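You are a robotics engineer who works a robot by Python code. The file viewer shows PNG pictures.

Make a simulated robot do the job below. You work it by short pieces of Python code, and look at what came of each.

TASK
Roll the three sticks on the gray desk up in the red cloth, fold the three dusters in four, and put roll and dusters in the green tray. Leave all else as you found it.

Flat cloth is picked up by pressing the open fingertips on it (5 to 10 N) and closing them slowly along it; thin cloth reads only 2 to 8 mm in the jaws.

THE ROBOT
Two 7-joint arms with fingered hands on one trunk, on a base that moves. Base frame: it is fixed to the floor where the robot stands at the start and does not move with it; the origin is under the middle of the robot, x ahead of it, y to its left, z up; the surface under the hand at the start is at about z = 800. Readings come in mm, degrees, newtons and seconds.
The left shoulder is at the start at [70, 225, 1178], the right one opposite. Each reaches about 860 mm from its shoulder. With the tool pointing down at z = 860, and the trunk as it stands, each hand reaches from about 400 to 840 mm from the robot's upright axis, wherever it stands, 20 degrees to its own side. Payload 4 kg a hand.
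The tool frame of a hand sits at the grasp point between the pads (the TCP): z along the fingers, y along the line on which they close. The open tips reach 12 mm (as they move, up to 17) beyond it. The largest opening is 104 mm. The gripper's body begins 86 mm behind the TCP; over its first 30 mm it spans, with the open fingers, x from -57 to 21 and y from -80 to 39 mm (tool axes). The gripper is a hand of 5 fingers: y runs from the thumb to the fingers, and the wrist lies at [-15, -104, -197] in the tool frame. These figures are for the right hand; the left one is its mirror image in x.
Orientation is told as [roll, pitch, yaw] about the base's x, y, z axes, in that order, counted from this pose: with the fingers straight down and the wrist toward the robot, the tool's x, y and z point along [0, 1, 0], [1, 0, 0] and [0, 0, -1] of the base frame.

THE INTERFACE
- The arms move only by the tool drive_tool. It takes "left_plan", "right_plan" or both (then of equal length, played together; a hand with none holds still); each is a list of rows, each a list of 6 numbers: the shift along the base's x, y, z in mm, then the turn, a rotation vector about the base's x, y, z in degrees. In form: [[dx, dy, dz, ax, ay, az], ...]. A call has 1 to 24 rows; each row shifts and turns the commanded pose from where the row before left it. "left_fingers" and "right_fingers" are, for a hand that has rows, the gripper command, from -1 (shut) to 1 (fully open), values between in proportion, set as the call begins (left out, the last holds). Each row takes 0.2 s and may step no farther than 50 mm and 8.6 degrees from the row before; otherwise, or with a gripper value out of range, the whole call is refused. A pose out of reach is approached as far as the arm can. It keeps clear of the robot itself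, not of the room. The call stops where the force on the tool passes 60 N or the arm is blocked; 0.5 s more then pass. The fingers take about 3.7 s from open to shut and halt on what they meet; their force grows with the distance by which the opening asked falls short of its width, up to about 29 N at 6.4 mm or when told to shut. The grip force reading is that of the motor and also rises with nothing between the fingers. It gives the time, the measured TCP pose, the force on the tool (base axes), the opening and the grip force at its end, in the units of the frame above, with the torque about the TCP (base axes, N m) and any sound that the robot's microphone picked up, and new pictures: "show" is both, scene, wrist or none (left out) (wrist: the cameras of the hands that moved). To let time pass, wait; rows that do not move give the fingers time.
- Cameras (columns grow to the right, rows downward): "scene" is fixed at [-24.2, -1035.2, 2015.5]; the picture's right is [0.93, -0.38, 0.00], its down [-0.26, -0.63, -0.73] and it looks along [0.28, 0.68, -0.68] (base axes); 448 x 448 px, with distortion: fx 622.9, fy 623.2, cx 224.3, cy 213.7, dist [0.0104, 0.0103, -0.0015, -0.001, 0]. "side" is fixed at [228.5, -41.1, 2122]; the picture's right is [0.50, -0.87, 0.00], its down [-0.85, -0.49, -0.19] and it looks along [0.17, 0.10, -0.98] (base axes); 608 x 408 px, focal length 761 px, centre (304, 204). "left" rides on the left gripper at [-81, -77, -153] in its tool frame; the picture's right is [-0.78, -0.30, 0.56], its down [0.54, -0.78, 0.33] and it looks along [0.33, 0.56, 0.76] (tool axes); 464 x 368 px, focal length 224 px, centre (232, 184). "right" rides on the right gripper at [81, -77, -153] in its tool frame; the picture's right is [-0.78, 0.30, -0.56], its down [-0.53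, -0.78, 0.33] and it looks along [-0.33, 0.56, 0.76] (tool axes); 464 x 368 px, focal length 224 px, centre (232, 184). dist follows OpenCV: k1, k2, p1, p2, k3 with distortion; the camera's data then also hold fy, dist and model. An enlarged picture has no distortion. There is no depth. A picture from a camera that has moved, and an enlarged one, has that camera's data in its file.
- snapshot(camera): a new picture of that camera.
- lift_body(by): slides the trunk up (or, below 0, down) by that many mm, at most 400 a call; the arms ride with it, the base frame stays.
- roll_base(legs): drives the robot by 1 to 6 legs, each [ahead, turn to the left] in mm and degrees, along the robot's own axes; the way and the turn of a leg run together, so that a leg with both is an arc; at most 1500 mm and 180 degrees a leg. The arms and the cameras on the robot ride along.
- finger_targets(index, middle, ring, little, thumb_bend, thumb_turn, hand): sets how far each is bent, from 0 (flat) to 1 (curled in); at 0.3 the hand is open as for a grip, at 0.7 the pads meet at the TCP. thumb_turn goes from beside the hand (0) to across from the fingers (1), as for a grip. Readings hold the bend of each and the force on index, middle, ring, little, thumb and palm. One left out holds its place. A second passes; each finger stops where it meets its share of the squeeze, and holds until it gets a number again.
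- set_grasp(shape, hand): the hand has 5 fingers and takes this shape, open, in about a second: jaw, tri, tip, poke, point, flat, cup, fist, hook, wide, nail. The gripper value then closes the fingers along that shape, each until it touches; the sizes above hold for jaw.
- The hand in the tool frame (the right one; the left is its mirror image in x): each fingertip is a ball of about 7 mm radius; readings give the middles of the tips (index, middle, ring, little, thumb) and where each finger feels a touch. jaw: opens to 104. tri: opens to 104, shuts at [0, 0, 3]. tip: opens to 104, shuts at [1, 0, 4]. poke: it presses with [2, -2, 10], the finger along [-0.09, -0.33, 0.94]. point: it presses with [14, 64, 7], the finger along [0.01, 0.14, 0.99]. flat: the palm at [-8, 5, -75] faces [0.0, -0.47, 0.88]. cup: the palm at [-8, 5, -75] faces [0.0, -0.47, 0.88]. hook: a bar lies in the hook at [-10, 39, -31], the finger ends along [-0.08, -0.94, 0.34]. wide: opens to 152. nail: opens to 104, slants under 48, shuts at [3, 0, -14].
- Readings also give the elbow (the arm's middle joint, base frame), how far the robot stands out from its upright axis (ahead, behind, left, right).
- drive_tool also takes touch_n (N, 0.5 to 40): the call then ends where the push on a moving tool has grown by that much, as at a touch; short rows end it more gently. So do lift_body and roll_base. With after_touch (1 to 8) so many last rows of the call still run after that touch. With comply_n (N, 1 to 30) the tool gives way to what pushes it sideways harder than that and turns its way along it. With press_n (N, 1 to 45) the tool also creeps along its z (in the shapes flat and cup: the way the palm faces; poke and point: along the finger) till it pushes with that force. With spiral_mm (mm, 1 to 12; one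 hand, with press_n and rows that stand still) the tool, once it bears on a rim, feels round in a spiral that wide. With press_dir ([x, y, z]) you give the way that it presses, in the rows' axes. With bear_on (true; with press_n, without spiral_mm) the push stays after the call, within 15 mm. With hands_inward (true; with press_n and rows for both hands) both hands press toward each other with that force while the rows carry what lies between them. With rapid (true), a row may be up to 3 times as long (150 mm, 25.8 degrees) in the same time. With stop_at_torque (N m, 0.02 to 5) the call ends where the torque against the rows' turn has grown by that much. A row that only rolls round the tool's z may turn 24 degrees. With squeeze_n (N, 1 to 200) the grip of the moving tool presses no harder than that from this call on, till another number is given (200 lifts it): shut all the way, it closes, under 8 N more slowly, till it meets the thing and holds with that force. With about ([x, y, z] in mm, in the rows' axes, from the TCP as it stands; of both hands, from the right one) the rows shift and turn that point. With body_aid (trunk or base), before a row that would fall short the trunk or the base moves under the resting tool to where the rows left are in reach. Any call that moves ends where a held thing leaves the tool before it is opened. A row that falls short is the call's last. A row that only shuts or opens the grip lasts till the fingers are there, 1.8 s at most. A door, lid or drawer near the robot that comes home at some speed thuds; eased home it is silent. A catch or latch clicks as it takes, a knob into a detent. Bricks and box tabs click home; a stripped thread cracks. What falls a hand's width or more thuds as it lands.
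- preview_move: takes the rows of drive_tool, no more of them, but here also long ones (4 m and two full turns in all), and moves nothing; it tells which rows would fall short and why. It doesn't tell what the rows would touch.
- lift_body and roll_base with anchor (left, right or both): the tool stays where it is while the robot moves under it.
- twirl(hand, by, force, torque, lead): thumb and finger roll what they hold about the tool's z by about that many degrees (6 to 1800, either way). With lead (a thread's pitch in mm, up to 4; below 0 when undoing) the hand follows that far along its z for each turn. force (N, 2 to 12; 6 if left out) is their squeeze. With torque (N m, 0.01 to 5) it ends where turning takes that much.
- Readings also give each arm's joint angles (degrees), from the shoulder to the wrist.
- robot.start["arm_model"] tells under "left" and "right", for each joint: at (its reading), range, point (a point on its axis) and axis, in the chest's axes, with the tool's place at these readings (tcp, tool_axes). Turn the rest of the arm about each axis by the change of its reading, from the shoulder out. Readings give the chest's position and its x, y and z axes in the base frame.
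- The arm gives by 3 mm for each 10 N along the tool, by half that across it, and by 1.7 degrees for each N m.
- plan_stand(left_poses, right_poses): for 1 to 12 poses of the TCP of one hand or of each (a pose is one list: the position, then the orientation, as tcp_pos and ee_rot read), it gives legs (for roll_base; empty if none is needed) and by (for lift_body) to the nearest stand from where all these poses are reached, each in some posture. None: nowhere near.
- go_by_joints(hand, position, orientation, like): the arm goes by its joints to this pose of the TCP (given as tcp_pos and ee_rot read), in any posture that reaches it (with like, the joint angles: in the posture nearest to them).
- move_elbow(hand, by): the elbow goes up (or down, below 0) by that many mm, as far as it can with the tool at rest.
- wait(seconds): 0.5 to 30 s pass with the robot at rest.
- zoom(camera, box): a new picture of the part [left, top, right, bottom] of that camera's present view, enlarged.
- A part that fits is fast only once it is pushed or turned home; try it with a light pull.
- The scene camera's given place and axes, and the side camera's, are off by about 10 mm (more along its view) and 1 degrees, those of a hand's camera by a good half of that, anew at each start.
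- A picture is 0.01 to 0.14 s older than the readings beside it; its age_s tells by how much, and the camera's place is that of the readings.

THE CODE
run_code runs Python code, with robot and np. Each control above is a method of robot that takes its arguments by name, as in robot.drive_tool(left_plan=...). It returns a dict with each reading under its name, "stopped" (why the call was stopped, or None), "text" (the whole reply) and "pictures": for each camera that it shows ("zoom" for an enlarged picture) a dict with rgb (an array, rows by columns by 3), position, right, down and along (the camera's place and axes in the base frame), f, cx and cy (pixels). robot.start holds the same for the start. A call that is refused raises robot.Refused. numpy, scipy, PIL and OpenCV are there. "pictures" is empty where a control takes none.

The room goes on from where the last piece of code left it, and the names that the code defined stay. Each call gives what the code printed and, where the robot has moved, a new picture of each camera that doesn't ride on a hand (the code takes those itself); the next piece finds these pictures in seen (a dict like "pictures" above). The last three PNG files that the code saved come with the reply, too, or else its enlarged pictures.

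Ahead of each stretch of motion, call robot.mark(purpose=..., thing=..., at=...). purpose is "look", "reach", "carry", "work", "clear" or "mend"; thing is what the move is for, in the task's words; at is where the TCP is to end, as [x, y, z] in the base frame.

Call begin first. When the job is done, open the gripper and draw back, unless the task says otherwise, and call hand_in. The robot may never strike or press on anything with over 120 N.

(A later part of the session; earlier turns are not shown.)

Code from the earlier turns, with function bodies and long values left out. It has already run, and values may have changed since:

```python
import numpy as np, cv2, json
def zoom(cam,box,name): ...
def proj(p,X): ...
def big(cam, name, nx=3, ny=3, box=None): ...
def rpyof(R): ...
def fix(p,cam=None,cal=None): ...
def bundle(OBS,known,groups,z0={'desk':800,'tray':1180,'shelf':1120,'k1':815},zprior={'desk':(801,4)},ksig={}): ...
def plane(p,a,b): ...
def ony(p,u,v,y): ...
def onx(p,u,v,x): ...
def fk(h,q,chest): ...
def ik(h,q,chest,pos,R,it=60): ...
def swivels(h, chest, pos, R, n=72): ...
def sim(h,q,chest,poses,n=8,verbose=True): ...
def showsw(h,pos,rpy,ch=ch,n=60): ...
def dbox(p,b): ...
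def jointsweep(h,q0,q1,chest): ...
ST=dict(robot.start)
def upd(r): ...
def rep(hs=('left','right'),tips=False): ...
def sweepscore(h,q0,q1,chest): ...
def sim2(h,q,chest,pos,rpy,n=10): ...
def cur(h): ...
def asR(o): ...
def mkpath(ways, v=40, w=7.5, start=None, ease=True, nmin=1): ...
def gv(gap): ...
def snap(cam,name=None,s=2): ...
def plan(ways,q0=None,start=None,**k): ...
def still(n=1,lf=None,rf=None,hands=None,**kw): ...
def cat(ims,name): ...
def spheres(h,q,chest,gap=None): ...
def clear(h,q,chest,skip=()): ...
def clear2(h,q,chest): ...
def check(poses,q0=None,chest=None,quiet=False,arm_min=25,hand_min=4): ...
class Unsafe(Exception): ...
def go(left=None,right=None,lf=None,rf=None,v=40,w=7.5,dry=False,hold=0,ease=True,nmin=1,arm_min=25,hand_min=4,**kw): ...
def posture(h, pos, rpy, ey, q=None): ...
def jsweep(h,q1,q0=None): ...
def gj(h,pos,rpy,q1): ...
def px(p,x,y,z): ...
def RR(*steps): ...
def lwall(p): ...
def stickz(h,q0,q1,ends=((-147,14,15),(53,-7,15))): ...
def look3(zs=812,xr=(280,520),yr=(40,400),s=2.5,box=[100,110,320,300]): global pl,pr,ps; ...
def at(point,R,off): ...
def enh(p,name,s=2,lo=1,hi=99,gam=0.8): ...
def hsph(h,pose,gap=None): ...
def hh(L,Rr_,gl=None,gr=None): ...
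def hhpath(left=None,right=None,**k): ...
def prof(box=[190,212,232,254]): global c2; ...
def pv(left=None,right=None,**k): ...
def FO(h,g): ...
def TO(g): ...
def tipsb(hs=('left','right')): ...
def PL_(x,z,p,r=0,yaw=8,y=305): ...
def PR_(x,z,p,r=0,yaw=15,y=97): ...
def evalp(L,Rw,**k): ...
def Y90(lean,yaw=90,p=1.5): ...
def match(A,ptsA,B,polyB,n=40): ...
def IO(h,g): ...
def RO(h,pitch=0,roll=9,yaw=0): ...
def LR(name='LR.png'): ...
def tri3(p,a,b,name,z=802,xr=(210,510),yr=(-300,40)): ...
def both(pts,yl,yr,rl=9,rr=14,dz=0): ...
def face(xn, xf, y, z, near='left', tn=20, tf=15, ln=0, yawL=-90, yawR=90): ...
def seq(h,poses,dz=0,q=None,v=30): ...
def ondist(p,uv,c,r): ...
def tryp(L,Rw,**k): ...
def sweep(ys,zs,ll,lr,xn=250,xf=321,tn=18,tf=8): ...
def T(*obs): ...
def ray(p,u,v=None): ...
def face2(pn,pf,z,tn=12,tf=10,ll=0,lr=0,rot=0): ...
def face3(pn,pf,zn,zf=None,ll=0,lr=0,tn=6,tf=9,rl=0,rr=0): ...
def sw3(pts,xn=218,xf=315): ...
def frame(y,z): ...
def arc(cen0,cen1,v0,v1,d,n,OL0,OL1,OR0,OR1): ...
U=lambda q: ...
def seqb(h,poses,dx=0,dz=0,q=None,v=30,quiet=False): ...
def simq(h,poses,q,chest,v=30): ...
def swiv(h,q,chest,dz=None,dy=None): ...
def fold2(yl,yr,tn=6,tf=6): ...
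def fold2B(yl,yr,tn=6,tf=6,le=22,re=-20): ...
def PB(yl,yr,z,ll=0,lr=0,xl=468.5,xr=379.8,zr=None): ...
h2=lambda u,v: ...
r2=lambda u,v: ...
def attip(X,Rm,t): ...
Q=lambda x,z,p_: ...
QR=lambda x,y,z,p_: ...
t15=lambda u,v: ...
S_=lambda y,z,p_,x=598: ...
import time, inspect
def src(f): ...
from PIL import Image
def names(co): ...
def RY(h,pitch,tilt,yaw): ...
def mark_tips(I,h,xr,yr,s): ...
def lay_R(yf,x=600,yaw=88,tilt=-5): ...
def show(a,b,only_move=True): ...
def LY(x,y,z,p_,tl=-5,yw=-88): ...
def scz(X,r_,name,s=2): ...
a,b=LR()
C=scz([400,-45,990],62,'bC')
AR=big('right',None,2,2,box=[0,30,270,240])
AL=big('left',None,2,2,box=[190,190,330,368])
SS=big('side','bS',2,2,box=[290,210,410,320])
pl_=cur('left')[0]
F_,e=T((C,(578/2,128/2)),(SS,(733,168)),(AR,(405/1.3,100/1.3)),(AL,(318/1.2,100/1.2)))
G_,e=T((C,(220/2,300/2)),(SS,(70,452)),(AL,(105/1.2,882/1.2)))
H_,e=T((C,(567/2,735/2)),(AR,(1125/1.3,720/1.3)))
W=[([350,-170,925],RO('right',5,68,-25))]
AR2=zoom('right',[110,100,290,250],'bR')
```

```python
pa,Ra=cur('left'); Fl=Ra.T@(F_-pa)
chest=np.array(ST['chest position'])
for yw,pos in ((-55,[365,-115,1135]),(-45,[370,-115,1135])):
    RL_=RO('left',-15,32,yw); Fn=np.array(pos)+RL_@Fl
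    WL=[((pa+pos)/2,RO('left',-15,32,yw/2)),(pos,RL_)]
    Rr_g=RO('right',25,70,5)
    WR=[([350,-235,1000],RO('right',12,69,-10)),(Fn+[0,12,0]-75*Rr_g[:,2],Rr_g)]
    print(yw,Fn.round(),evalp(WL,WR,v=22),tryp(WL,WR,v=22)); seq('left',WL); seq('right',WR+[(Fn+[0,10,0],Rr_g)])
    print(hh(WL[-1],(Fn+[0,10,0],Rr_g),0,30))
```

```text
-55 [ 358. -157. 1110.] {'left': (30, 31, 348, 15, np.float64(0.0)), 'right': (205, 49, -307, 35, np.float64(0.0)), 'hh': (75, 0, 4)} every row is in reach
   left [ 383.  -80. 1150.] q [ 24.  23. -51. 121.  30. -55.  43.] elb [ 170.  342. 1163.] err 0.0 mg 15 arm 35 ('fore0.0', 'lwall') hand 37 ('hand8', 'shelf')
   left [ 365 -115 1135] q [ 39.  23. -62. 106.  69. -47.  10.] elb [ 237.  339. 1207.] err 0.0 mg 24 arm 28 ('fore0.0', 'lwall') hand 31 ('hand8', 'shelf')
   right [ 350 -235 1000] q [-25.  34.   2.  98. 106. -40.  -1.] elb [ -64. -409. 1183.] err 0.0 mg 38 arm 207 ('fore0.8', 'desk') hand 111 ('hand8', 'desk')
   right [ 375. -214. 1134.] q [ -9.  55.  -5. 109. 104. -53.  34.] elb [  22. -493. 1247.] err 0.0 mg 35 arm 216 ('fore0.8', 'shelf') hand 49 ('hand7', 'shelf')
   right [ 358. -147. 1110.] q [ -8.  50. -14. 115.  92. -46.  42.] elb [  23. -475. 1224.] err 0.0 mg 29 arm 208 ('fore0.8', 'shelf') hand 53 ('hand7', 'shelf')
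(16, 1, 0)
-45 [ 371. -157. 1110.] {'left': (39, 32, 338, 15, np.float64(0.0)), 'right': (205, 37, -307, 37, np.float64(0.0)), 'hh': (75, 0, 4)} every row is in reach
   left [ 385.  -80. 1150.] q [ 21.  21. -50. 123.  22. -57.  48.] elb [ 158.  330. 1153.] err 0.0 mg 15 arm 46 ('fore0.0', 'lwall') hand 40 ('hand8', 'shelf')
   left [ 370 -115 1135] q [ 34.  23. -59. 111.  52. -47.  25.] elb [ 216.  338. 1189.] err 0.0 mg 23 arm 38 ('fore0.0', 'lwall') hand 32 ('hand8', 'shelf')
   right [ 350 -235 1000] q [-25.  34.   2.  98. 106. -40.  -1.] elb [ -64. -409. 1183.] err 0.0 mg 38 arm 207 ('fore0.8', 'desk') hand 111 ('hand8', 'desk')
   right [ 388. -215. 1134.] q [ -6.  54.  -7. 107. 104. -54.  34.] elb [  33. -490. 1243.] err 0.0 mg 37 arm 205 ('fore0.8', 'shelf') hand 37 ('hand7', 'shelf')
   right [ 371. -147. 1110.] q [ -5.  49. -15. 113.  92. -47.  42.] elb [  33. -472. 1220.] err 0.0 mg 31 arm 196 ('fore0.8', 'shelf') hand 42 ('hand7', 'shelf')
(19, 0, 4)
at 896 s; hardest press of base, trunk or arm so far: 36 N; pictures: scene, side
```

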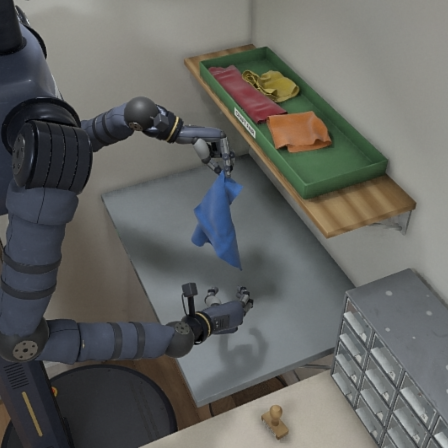

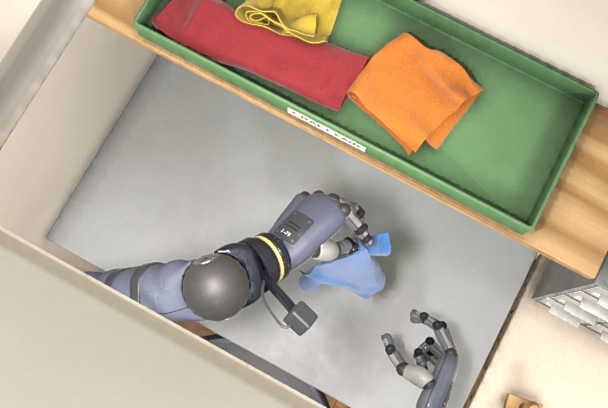

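```python
qL=np.array(ST['left_joint angles'],float)
for pos in ([375,-140,1110],[375,-170,1110],[385,-150,1095]):
    for rp in ((-15,32,-42),(-8,25,-42),(-15,20,-45),(0,25,-40)):
        RL_=RO('left',*rp); q_,m=simq('left',[(pos,RL_)],qL,chest)
        print(pos,rp,m['ey'],m['mg'],m['hand'][0],(RL_@Fl).round(),(RL_@Ra.T@np.array([-0.33,-0.78,0.54])).round(2),fk('left',q_,chest)[2][3].round())
```

```text
[375, -140, 1110] (-15, 32, -42) 320 (16, 4) 30 [  3. -42. -25.] [-0.8 -0.3  0.5] [ 214.  317. 1179.]
[375, -140, 1110] (-8, 25, -42) 299 (16, 4) 30 [  4. -37. -32.] [-0.8 -0.4  0.5] [ 217.  284. 1172.]
[375, -140, 1110] (-15, 20, -45) 308 (15, 4) 38 [  7. -38. -30.] [-0.8 -0.4  0.4] [ 216.  300. 1175.]
[375, -140, 1110] (0, 25, -40) 290 (16, 4) 25 [  1. -34. -35.] [-0.7 -0.5  0.5] [ 223.  259. 1172.]
[375, -170, 1110] (-15, 32, -42) 301 (16, 4) 30 [  3. -42. -25.] [-0.8 -0.3  0.5] [ 220.  288. 1175.]
[375, -170, 1110] (-8, 25, -42) 288 (16, 4) 30 [  4. -37. -32.] [-0.8 -0.4  0.5] [ 223.  256. 1171.]
[375, -170, 1110] (-15, 20, -45) 293 (16, 4) 38 [  7. -38. -30.] [-0.8 -0.4  0.4] [ 221.  271. 1173.]
[375, -170, 1110] (0, 25, -40) 285 (16, 4) 25 [  1. -34. -35.] [-0.7 -0.5  0.5] [ 227.  231. 1173.]
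[385, -150, 1095] (-15, 32, -42) 314 (16, 4) 24 [  3. -42. -25.] [-0.8 -0.3  0.5] [ 220.  308. 1181.]
[385, -150, 1095] (-8, 25, -42) 296 (16, 4) 22 [  4. -37. -32.] [-0.8 -0.4  0.5] [ 221.  277. 1173.]
[385, -150, 1095] (-15, 20, -45) 303 (16, 4) 28 [  7. -38. -30.] [-0.8 -0.4  0.4] [ 220.  291. 1176.]
[385, -150, 1095] (0, 25, -40) 288 (16, 4) 19 [  1. -34. -35.] [-0.7 -0.5  0.5] [ 226.  251. 1173.]
at 896 s; hardest press of base, trunk or arm so far: 36 N; pictures: none, as the robot has not moved
```

```python
robot.mark(purpose='mend',thing='blue duster (take the flat corner)',at=[363,-182,1092])
pa,Ra=cur('left'); pos=np.array([365,-150,1115]); RL_=RO('left',-15,32,-48); Fn=pos+RL_@Fl
Rr_g=RO('right',25,70,-5)
WL=[(pa*0.6+pos*0.4,RO('left',-15,32,-20)),(pos,RL_)]
WR=[([350,-255,1000],RO('right',12,69,-15)),(Fn+[0,12,0]-70*Rr_g[:,2],Rr_g)]
print(Fn.round(),evalp(WL,WR,v=22))
go(WL,WR,rf=gv(32),v=22,w=5)
rep()
time.sleep(2)
AR=zoom('right',[130,120,290,250],'bR'); AR['cam']='right'; enh(AR,'bR_e',s=2,gam=0.7)
AL=zoom('left',[200,185,310,280],'bL'); AL['cam']='left'; enh(AL,'bL_e',s=2)
SS=big('side','bS',2,2,box=[370,270,460,350])
for n_ in ('bR_e','bL_e','bS'): Image.open(n_+'.png').save(n_+'_.png')
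print(proj(fix(AR),Fn)*2,proj(fix(AL),Fn)*2,proj(fix(SS),Fn))
```

```text
[ 364. -192. 1090.] {'left': (52, 34, 325, 15, np.float64(0.0)), 'right': (204, 75, -303, 33, np.float64(0.0)), 'hh': (70, 0, 4)}
t 899.1 stopped None chest [-36.5, -0.2, 1441.0]
left [364.5, -149.7, 1115.2] [-31.8, -15.2, -48.2] F [-0.3, 0.4, 0.0] gap 0.0 grip 14.7 ff [0.0, 0.0, 0.1, 0.0, 0.0, 0.0] 
   q [34.6, 17.8, -62.0, 104.4, 52.8, -44.8, 21.1] elbow [223.0, 309.0, 1183.0] clear 36 ('hand8', 'shelf')
right [367.2, -246.5, 1111.8] [70.0, 24.6, -5.0] F [1.2, -0.5, 3.8] gap 31.9 grip 0.1 ff [0.1, 0.0, 0.0, 0.1, 0.0, 0.0] 
   q [-22.4, 54.3, 3.1, 110.7, 104.5, -43.8, 32.5] elbow [-21.0, -494.0, 1256.0] clear 76 ('hand7', 'shelf')
bR (368, 464, 3) 635.2 294.3 181.2
bL (368, 464, 3) 869.2 142.9 -3.9
[471.8 643.3] [456.  196.3] [706.4 550.7]
at 902 s; hardest press of base, trunk or arm so far: 36 N; pictures: scene, side, bR_e_.png, bL_e_.png, bS_.png
```

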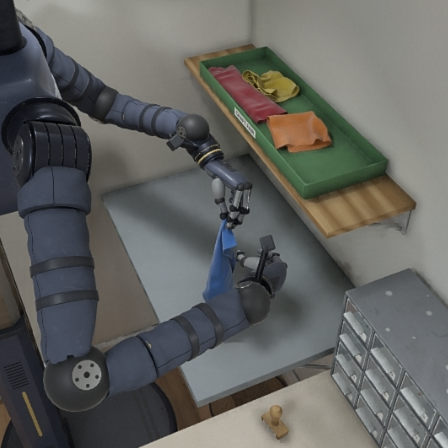

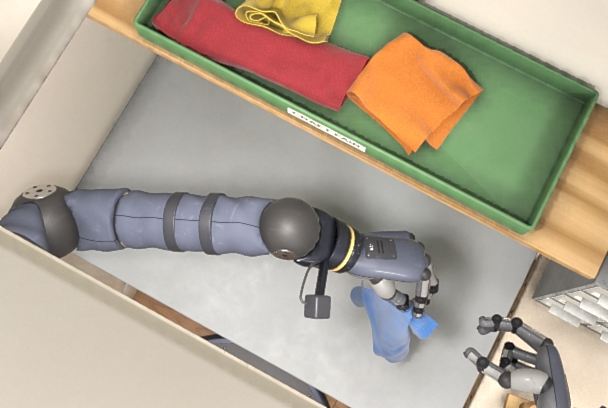

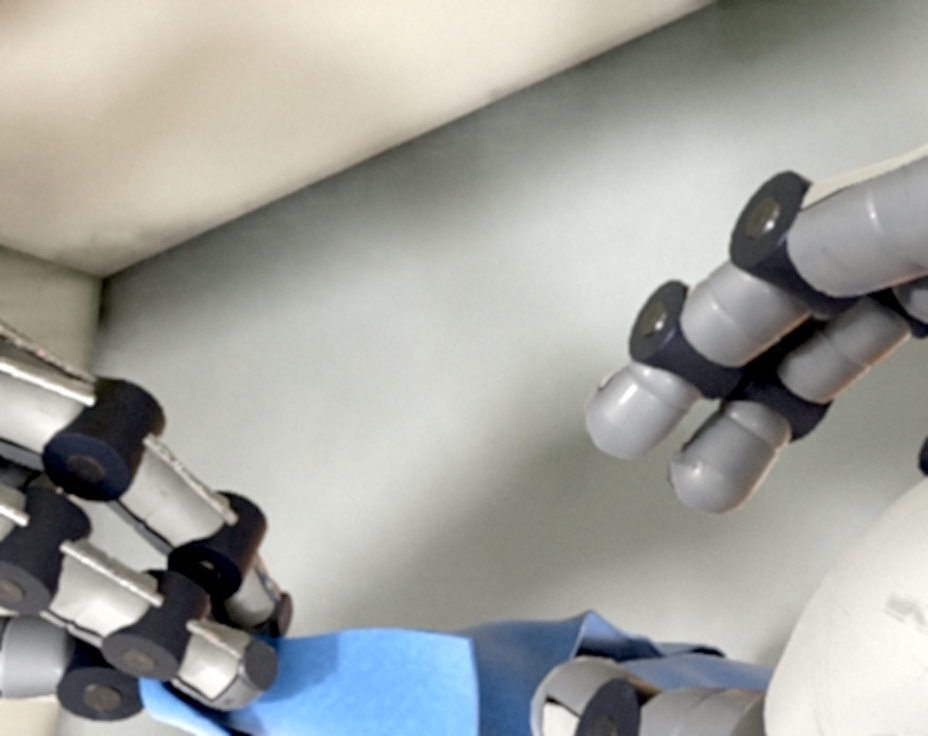

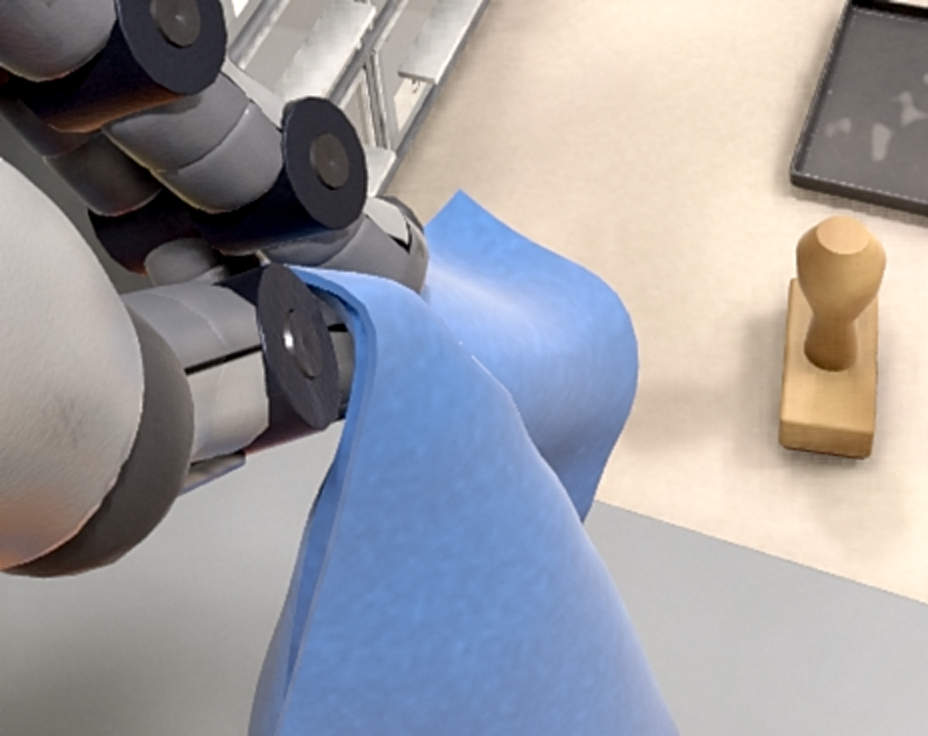

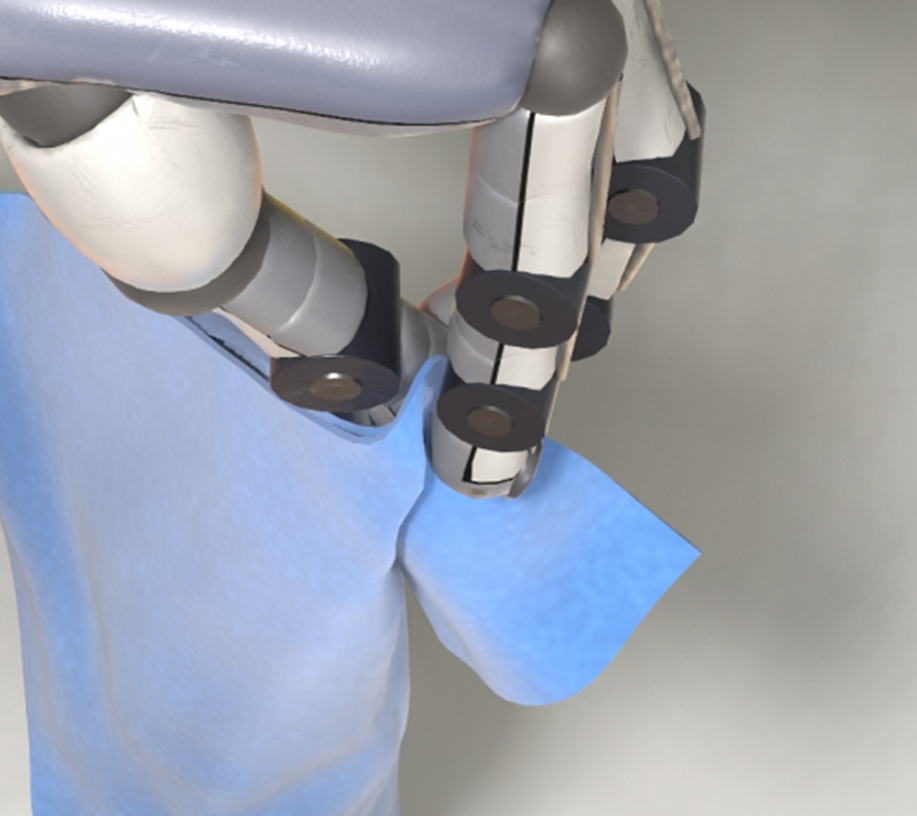

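```python
Fc,e=T((SS,(700,552)),(AL,(460/2,190/2)),(AR,(471/2,640/2))); print(Fc,e)
match(fix(SS),[(650,600),(615,650),(580,690)],fix(AL),[(230,95),(260,116),(290,132),(310,147),(319,180),(314,210),(295,255)])
match(fix(SS),[(650,512),(600,467),(555,438)],fix(AR),[(235,320),(210,316),(180,314),(150,318),(130,322)])
```

```text
[ 363.4 -192.3 1090.9] [0.9, 0.6, 0.8]
(650, 600) [256. 113.] [ 354.  -188.5 1091.8] [0.1, 0.1]
(615, 650) [285. 129.] [ 346.2 -187.8 1089.4] [0.0, 0.0]
(580, 690) [308. 145.] [ 339.6 -186.4 1087.2] [0.0, 0.0]
(650, 512) [235. 320.] [ 365.4 -184.5 1082.4] [0.0, 0.0]
(600, 467) [216. 317.] [ 367.2 -175.7 1084.1] [0.0, 0.0]
(555, 438) [213. 316.] [ 368.3 -169.3 1079.5] [0.0, 0.0]
at 902 s; hardest press of base, trunk or arm so far: 36 N; pictures: none, as the robot has not moved
```

```python
P=Fc+19*np.array([-0.56,0.82,0.13]); Rg=RO('right',50,74,6); zt=Rg[:,2]; G=P-3.5*zt
W=[(G-38*zt,Rg),(G,Rg)]
print(P.round(1),zt.round(2),Rg[:,1].round(2)); seq('right',W); print(hh(cur('left'),W[-1],0,26),tryp(None,W))
go(right=W,rf=gv(26),v=12,w=5)
rep(('right',),tips=True); tipsb()
AR=zoom('right',[180,165,290,255],'bR'); AR['cam']='right'; enh(AR,'bR_e',s=2,gam=0.7)
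AL=zoom('left',[200,185,310,280],'bL'); AL['cam']='left'; enh(AL,'bL_e',s=2)
SS=big('side','bS',2,2,box=[385,285,465,355])
for n_ in ('bR_e','bL_e','bS'): Image.open(n_+'.png').save(n_+'_.png')
```

```text
[ 352.8 -176.7 1093.4] [-0.3  0.9 -0.2] [ 0.6  0.1 -0.8]
   right [ 366. -215. 1101.] q [  1.  57. -17. 102. 106. -63.  52.] elb [  55. -498. 1255.] err 0.0 mg 34 arm 188 ('fore0.8', 'shelf') hand 63 ('hand15', 'shelf')
   right [ 354. -180. 1094.] q [  0.  55. -20. 106. 101. -59.  57.] elb [  53. -491. 1246.] err 0.0 mg 38 arm 184 ('fore0.8', 'shelf') hand 61 ('hand15', 'shelf')
(16, 0, 4) every row is in reach
t 904.3 stopped None chest [-36.3, -0.2, 1441.0]
right [354.3, -180.0, 1094.0] [73.8, 50.1, 5.8] F [2.1, -0.7, 3.2] gap 27.1 grip 0.1 ff [0.0, 0.0, 0.0, 0.0, 0.1, 0.0] 
   q [0.0, 54.4, -19.5, 106.2, 100.1, -59.4, 57.0] elbow [52.0, -490.0, 1244.0] clear 63 ('hand15', 'shelf')
   tips [[8.3, 20.0, 4.0], [-9.2, 20.4, 4.4], [-24.7, -6.9, -54.7], [-37.3, -8.3, -61.4], [-0.2, -21.0, 1.9]] bend [0.6, 0.6, 0.95, 0.96, 0.59, 1.0]
left [[356.7, -157.1, 1117.4], [369.1, -150.1, 1108.4], [396.8, -101.5, 1156.6], [405.1, -93.3, 1152.8], [360.8, -148.2, 1112.4]]
right [[371.7, -172.0, 1083.1], [359.5, -177.8, 1071.9], [349.4, -240.2, 1093.9], [341.7, -251.0, 1088.4], [340.2, -179.7, 1109.6]]
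bR (368, 464, 3) 917.5 219.7 77.7
bL (368, 464, 3) 869.2 142.9 -3.9
at 905 s; hardest press of base, trunk or arm so far: 36 N; pictures: scene, side, bR_e_.png, bL_e_.png, bS_.png
```

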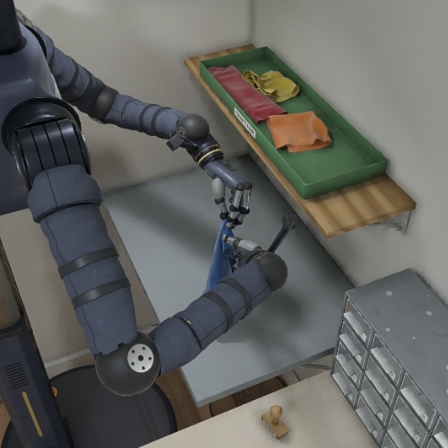

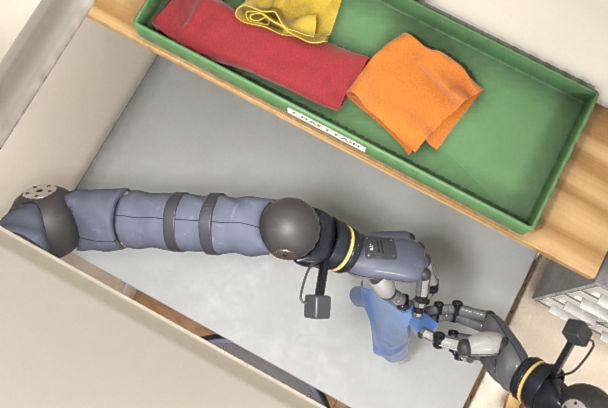

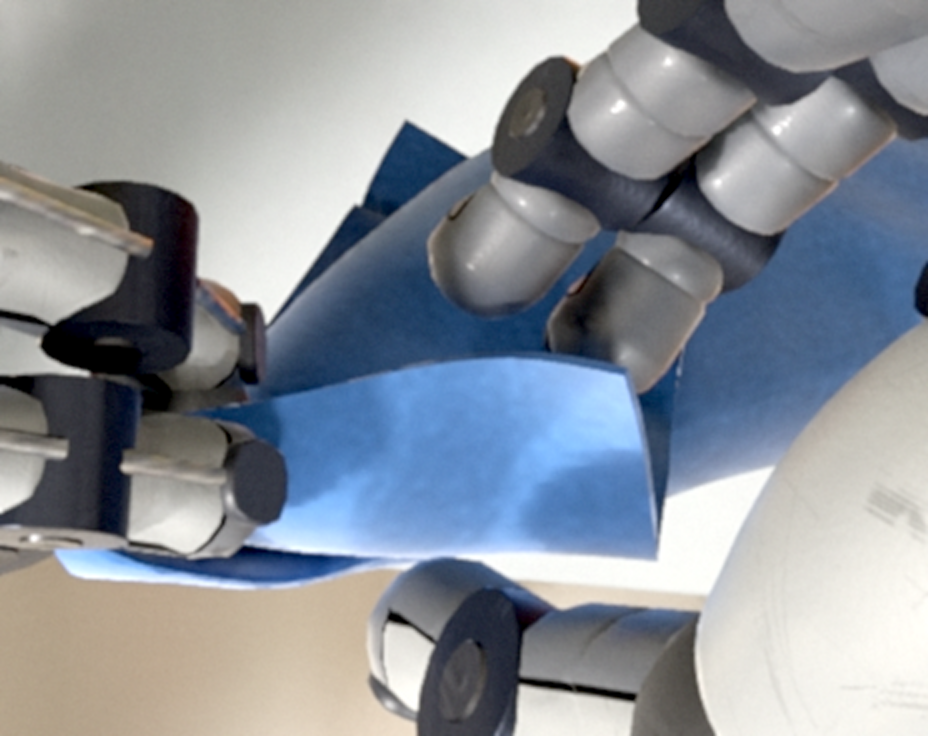

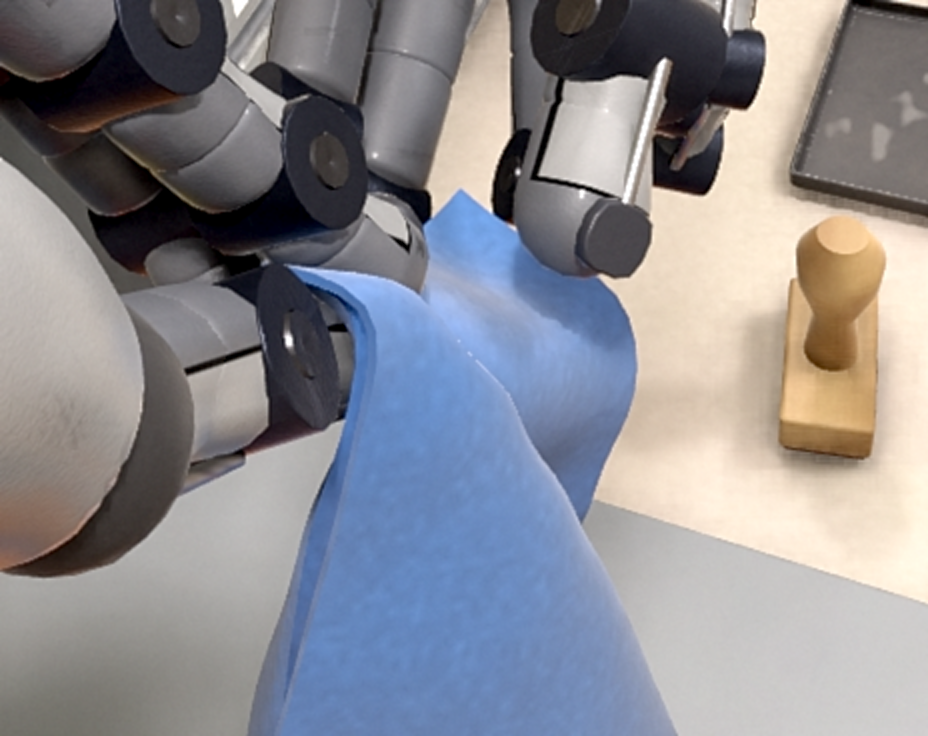

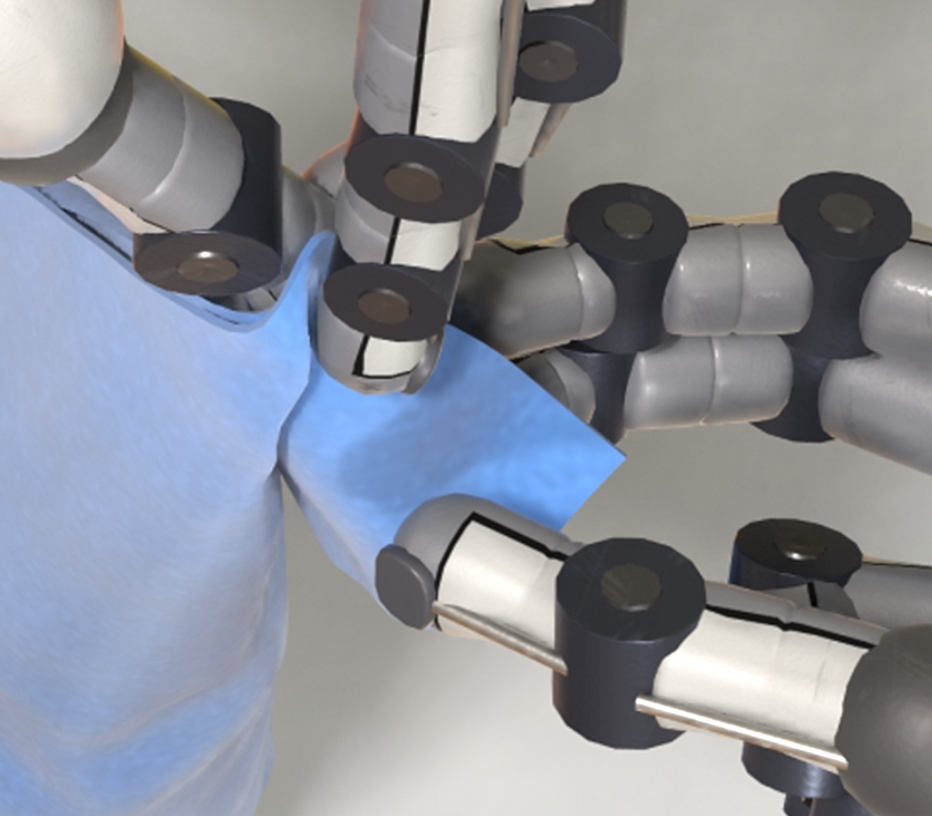

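```python
r=still(7,rf=-1,squeeze_n=15)
rep(('right',),tips=True)
AR=zoom('right',[180,165,290,255],'bR'); AR['cam']='right'; enh(AR,'bR_e',s=2,gam=0.7)
SS=big('side','bS',2,2,box=[385,285,465,355])
Image.open('bR_e.png').save('bR_e_.png')
```

```text
{'left_mean force': [0.02, 0.23, -0.23], 'right_mean force': [2.08, -0.71, 3.32], 'hardest press of base, trunk or arm so far': '36 N', 'stops so far': 2}
t 908.5 stopped None chest [-36.2, -0.2, 1441.0]
right [354.5, -180.1, 1094.0] [73.9, 50.1, 5.8] F [2.0, -0.8, 3.3] gap 0.0 grip 14.8 ff [0.0, 0.0, 0.0, 0.0, 0.0, 0.0] 
   q [0.0, 54.4, -19.5, 106.2, 100.1, -59.4, 57.0] elbow [52.0, -490.0, 1244.0] clear 63 ('hand15', 'shelf')
   tips [[10.2, 1.4, 4.2], [-10.4, -0.6, 3.3], [-25.2, -4.7, -65.3], [-37.3, -5.9, -71.0], [1.3, -4.5, 4.1]] bend [0.7, 0.71, 1.0, 1.0, 0.7, 1.0]
bR (368, 464, 3) 917.5 219.7 77.7
at 912 s; hardest press of base, trunk or arm so far: 36 N; pictures: scene, side, bR_e.png, bS.png, bR_e_.png
```

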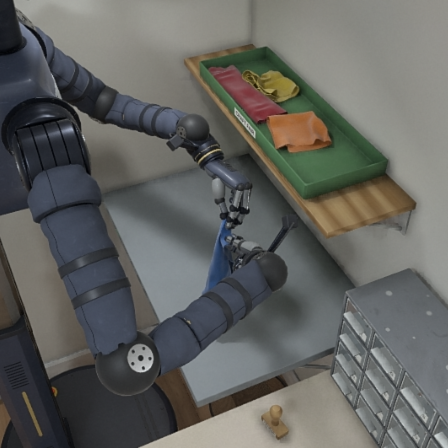

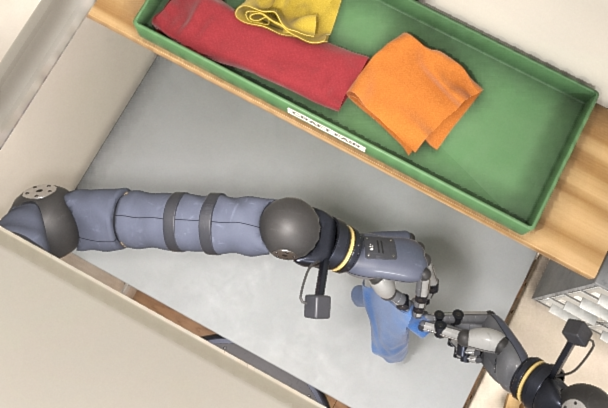

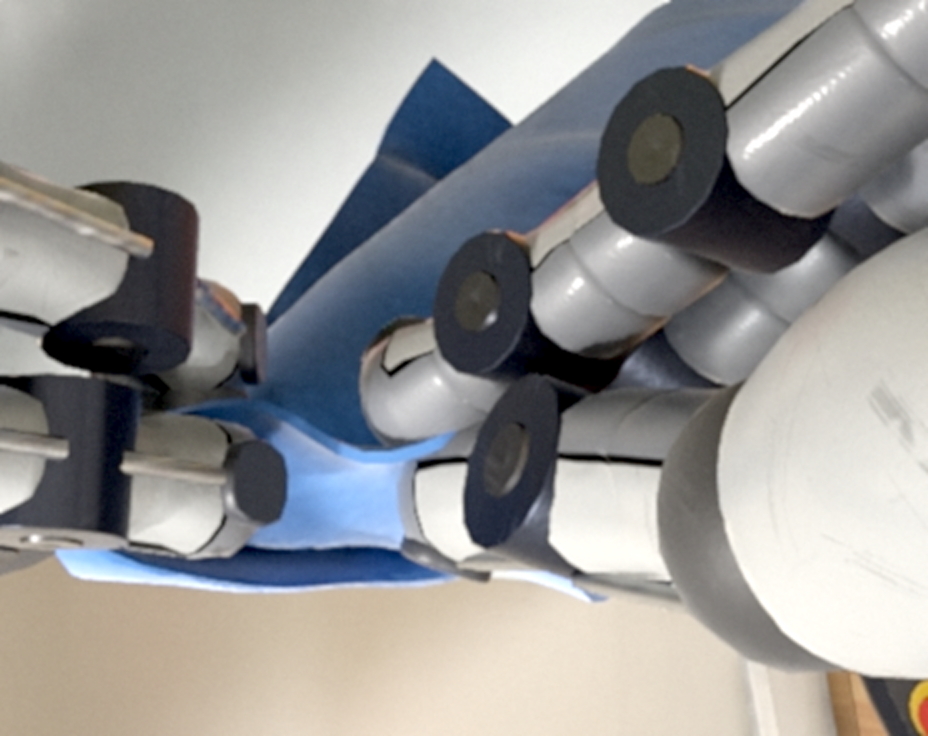

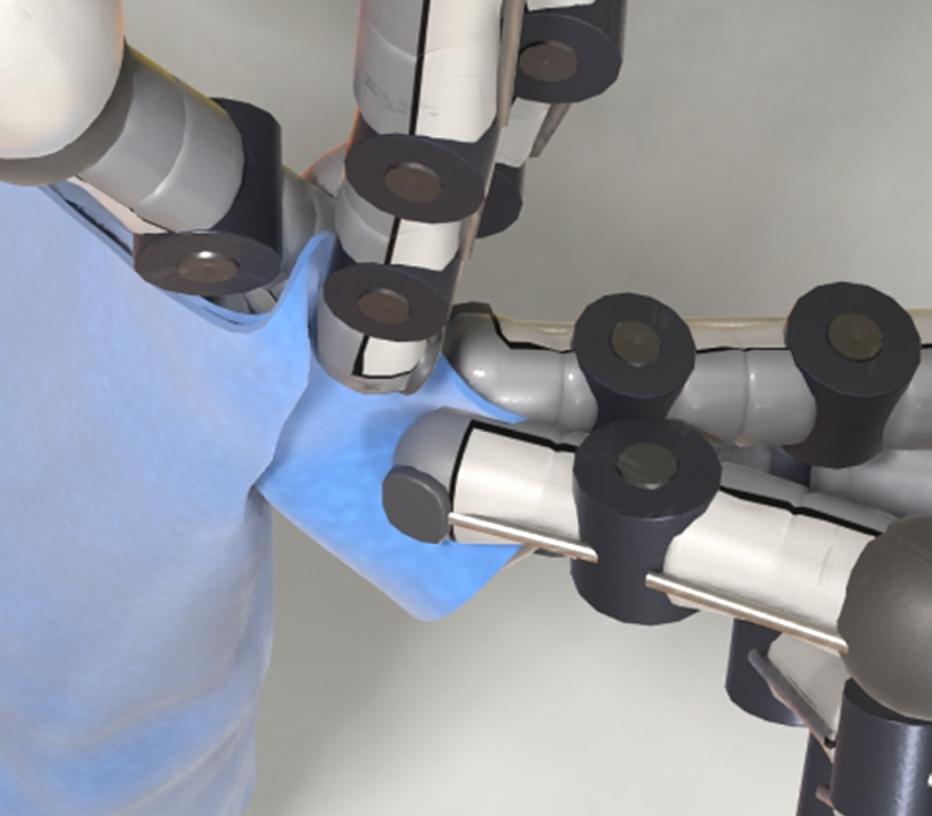

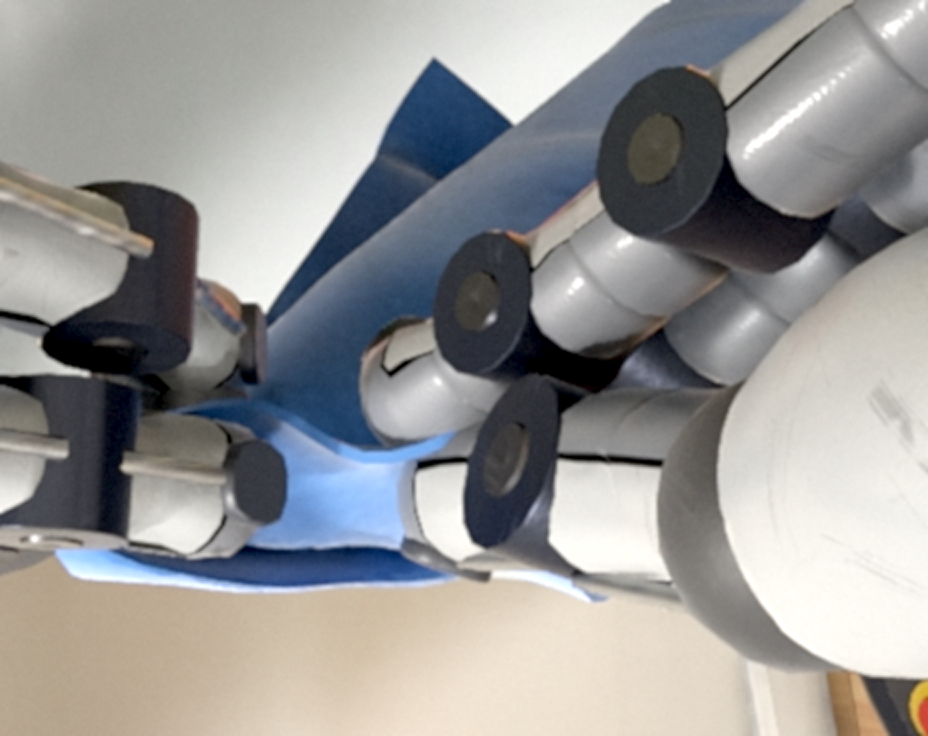

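```python
pa,Ra=cur('left'); pb,Rb=cur('right')
WL=[(pa-16*Ra[:,1]-8*Ra[:,2],Ra)]
go(left=WL,lf=gv(30),v=3.5,ease=False,nmin=5)
pa,Ra=cur('left')
WL=[([362,-95,1125],RO('left',-12,38,-40)),([372,-35,1075],RO('left',-4,55,-15)),([380,0,990],RO('left',5,72,8))]
WR=[([358,-180,1110],RO('right',38,64,5)),([375,-165,1145],RO('right',12,42,2)),([390,-140,1165],RO('right',-8,26,0))]
print(evalp(WL,WR,v=24),tryp(WL,WR,v=24))
robot.mark(purpose='mend',thing='blue duster (take the second corner)',at=[390,-90,960])
go(WL,WR,lf=gv(40),v=24,w=6)
rep()
time.sleep(2)
a,b=LR(); a['cam']='left'; b['cam']='right'
C=scz([390,-135,990],62,'bC')
```

```text
{'left': (-13, 38, 389, 30, np.float64(0.0)), 'right': (184, 49, -476, 5, np.float64(0.0)), 'hh': (28, 0, 0)} every row is in reach
 chk left 15 rows q [ -3.  29. -44.  97.  56.  -3.  46.] elbow [  35.  372. 1145.] err 0.0 margin 30 arm -13 ('fore0.0', 'lwall') hand 38 ('hand8', 'shelf')
Traceback (most recent call last):
  File "code451", line 9, in <module>
    go(WL,WR,lf=gv(40),v=24,w=6)
    ~~^^^^^^^^^^^^^^^^^^^^^^^^^^
  File "code38", line 48, in go
    if not(ok and reach): raise Unsafe('not run: '+t)
                          ^^^^^^^^^^^^^^^^^^^^^^^^^^^
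Unsafe: not run: every row is in reach
left fingertips at the last pose, as now bent (base frame): [[403.0, -3.0, 996.0], [401.0, 2.0, 979.0], [364.0, 59.0, 984.0], [361.0, 68.0, 976.0], [358.0, -6.0, 991.0]]
right fingertips at the last pose, as now bent (base frame): [[391.0, -129.0, 1166.0], [391.0, -147.0, 1157.0], [379.0, -191.0, 1212.0], [378.0, -204.0, 1211.0], [386.0, -137.0, 1161.0]]
at 914 s; hardest press of base, trunk or arm so far: 36 N; pictures: scene, side
```

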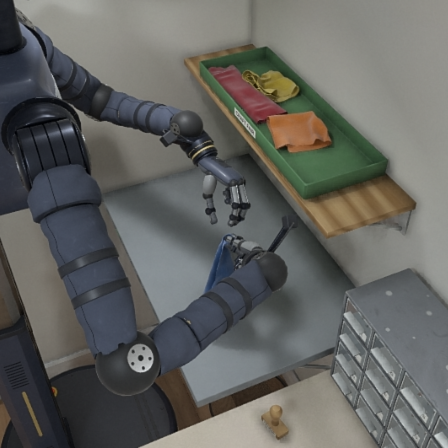

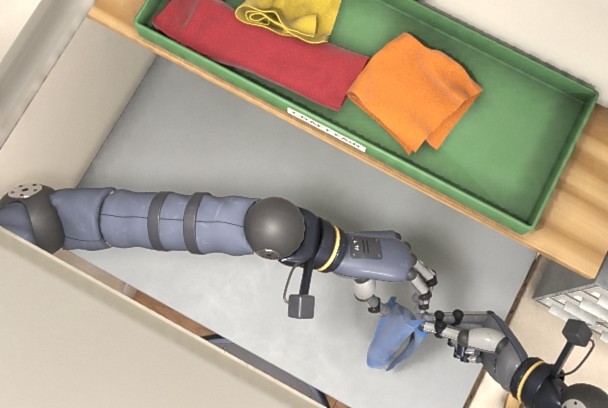

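```python
rep(('left',))
chest=np.array(ST['chest position']); qL=np.array(ST['left_joint angles'],float)
WL=[([362,-105,1125],RO('left',-10,36,-35)),([372,-65,1075],RO('left',-2,52,-10)),([380,-40,990],RO('left',5,72,8))]
WR=[([358,-190,1110],RO('right',38,64,5)),([375,-190,1145],RO('right',12,45,2)),([392,-180,1162],RO('right',-6,30,0))]
for dz in (0,-25,-40,-55):
    q0=swiv('left',qL,chest,dz=dz) if dz else qL
    q_,m=simq('left',WL,q0,chest); print(dz,fk('left',q0,chest)[2][3].round(),m,q_.round(),fk('left',q_,chest)[2][3].round())
seq('right',WR)
```

```text
t 913.1 stopped None chest [-36.3, -0.2, 1441.0]
left [356.0, -134.5, 1117.3] [-31.9, -15.1, -48.1] F [1.0, -1.6, -1.4] gap 30.8 grip 0.0 ff [0.0, 0.0, 0.0, 0.0, 0.0, 0.0] 
   q [33.4, 20.6, -61.4, 107.7, 53.0, -45.1, 21.6] elbow [215.0, 324.0, 1183.0] clear 44 ('hand8', 'shelf')
0 [ 215.  324. 1183.] {'arm': (26, 'lwall'), 'hand': (42, 'hand8', 'shelf'), 'mg': (28, 4), 'er': 0.0, 'ey': 351} [ -3.  22. -42.  95.  38.  -6.  58.] [  29.  334. 1129.]
-25 [ 187.  301. 1158.] {'arm': (50, 'lwall'), 'hand': (42, 'hand8', 'shelf'), 'mg': (28, 4), 'er': 0.0, 'ey': 325} [ -5.  20. -39.  95.  51.  -8.  43.] [  21.  325. 1126.]
-40 [ 166.  281. 1143.] {'arm': (65, 'lwall'), 'hand': (42, 'hand8', 'shelf'), 'mg': (28, 4), 'er': 0.0, 'ey': 310} [ -7.  17. -35.  95.  61. -11.  29.] [   8.  310. 1123.]
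-55 [ 138.  248. 1128.] {'arm': (113, 'lwall'), 'hand': (42, 'hand8', 'shelf'), 'mg': (28, 2), 'er': 0.0, 'ey': 262} [-13.   8. -24.  95.  68. -21.  12.] [ -21.  262. 1117.]
   right [ 358 -190 1110] q [  0.  57. -17. 110.  96. -58.  49.] elb [  53. -500. 1258.] err 0.0 mg 34 arm 185 ('fore0.8', 'shelf') hand 70 ('hand15', 'shelf')
   right [ 375 -190 1145] q [ -2.  63. -14. 125.  74. -48.  50.] elb [  48. -517. 1286.] err 0.0 mg 19 arm 193 ('fore0.8', 'shelf') hand 49 ('hand7', 'shelf')
   right [ 392 -180 1162] q [ -1.  58. -16. 136.  40. -52.  59.] elb [  49. -503. 1262.] err 0.0 mg 8 arm 226 ('fore0.8', 'shelf') hand 50 ('hand5', 'shelf')
at 914 s; hardest press of base, trunk or arm so far: 36 N; pictures: none, as the robot has not moved
```

```python
upd(robot.move_elbow(hand='left',by=-48))
print(evalp(WL,WR,v=24))
go(WL,WR,lf=gv(40),v=24,w=6)
rep()
time.sleep(2)
a,b=LR(); a['cam']='left'; b['cam']='right'
C=scz([390,-175,990],62,'bC')
```

```text
{'left': (70, 42, 305, 28, np.float64(0.0)), 'right': (185, 50, -493, 8, np.float64(0.0)), 'hh': (29, 0, 0)}
t 920.1 stopped None chest [-36.2, 0.4, 1440.6]
left [380.0, -39.6, 989.8] [-71.9, 4.9, 7.6] F [0.9, -0.6, -0.8] gap 39.8 grip 0.1 ff [0.1, 0.0, 0.0, 0.1, 0.0, 0.1] 
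   q [-7.3, 17.1, -35.3, 95.2, 61.4, -11.1, 28.9] elbow [9.0, 311.0, 1122.0] clear 64 ('fore0.0', 'lwall')
right [391.7, -179.0, 1162.5] [30.1, -5.9, 0.1] F [1.8, 0.0, 3.1] gap 0.0 grip 15.1 ff [0.0, 0.0, 0.1, 0.0, 0.0, 0.0] 
   q [-1.2, 57.9, -15.8, 136.0, 40.7, -52.7, 58.9] elbow [49.0, -502.0, 1260.0] clear 50 ('hand5', 'shelf')
bC (448, 448, 3) 2249.8 152.5 27.7
at 923 s; hardest press of base, trunk or arm so far: 36 N; pictures: scene, side, LR.png, bC.png, bC_e.png
```

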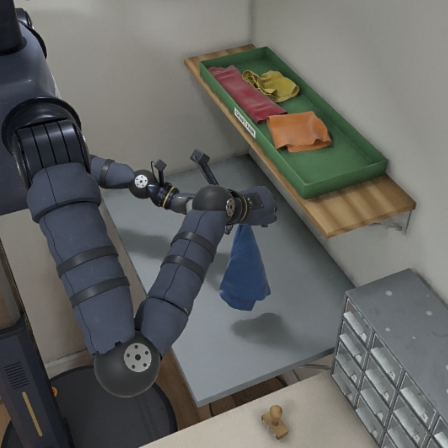

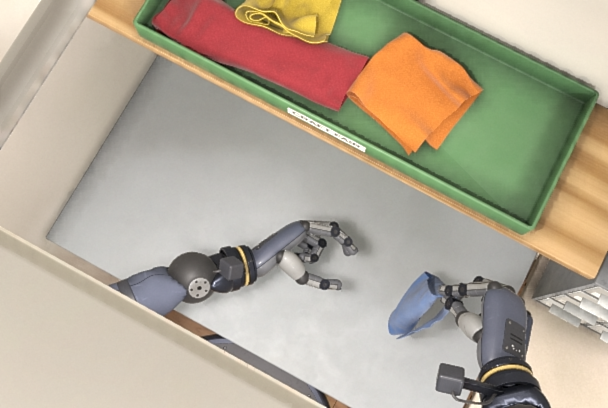

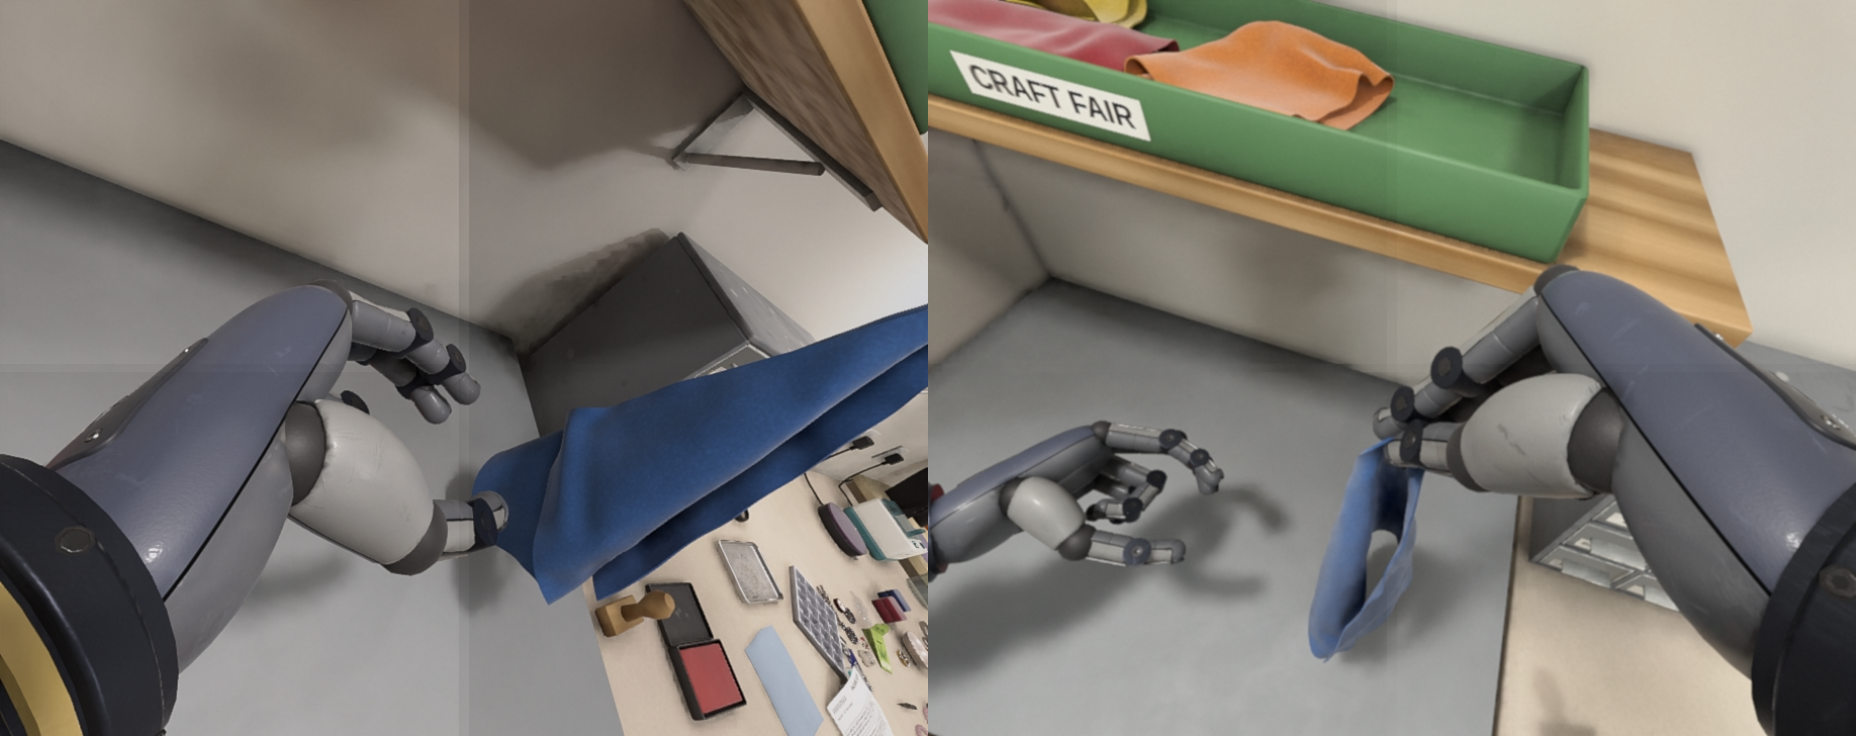

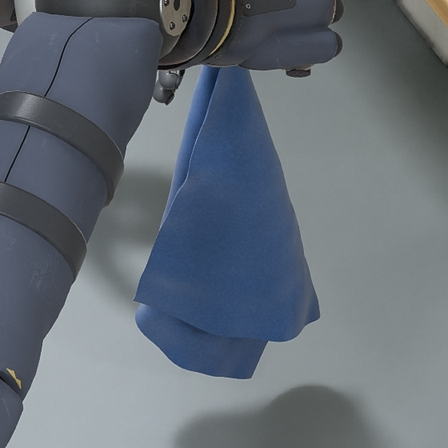

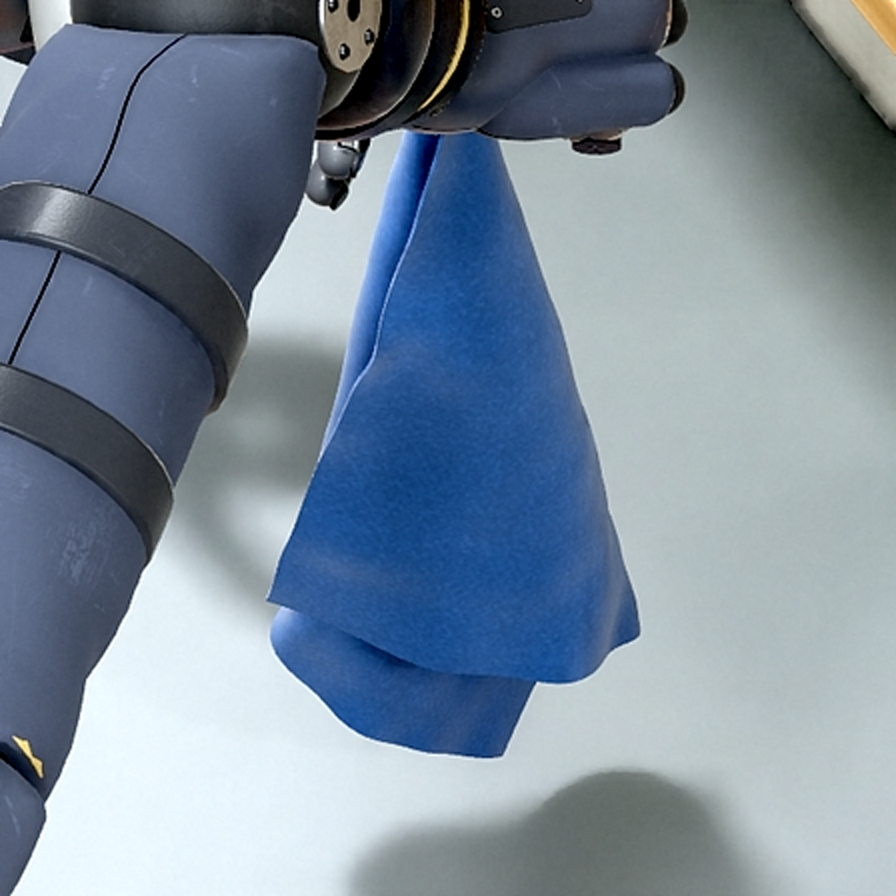

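```python
AL=big('left',None,2,2,box=[225,140,464,320]); enh(AL,'bL_e',s=1.4,lo=0.5,hi=75,gam=0.6)
AR=zoom('right',[175,200,275,340],'bR'); AR['cam']='right'; enh(AR,'bR_e',s=2.4,gam=0.7)
SS=big('side','bS',2,2,box=[375,260,465,345])
for n_ in ('bL_e','bR_e','bS'): Image.open(n_+'.png').save(n_+'_.png')
```

```text
bR (368, 464, 3) 589.8 250.4 -42.1
at 923 s; hardest press of base, trunk or arm so far: 36 N; pictures: bL_e_.png, bR_e_.png, bS_.png
```

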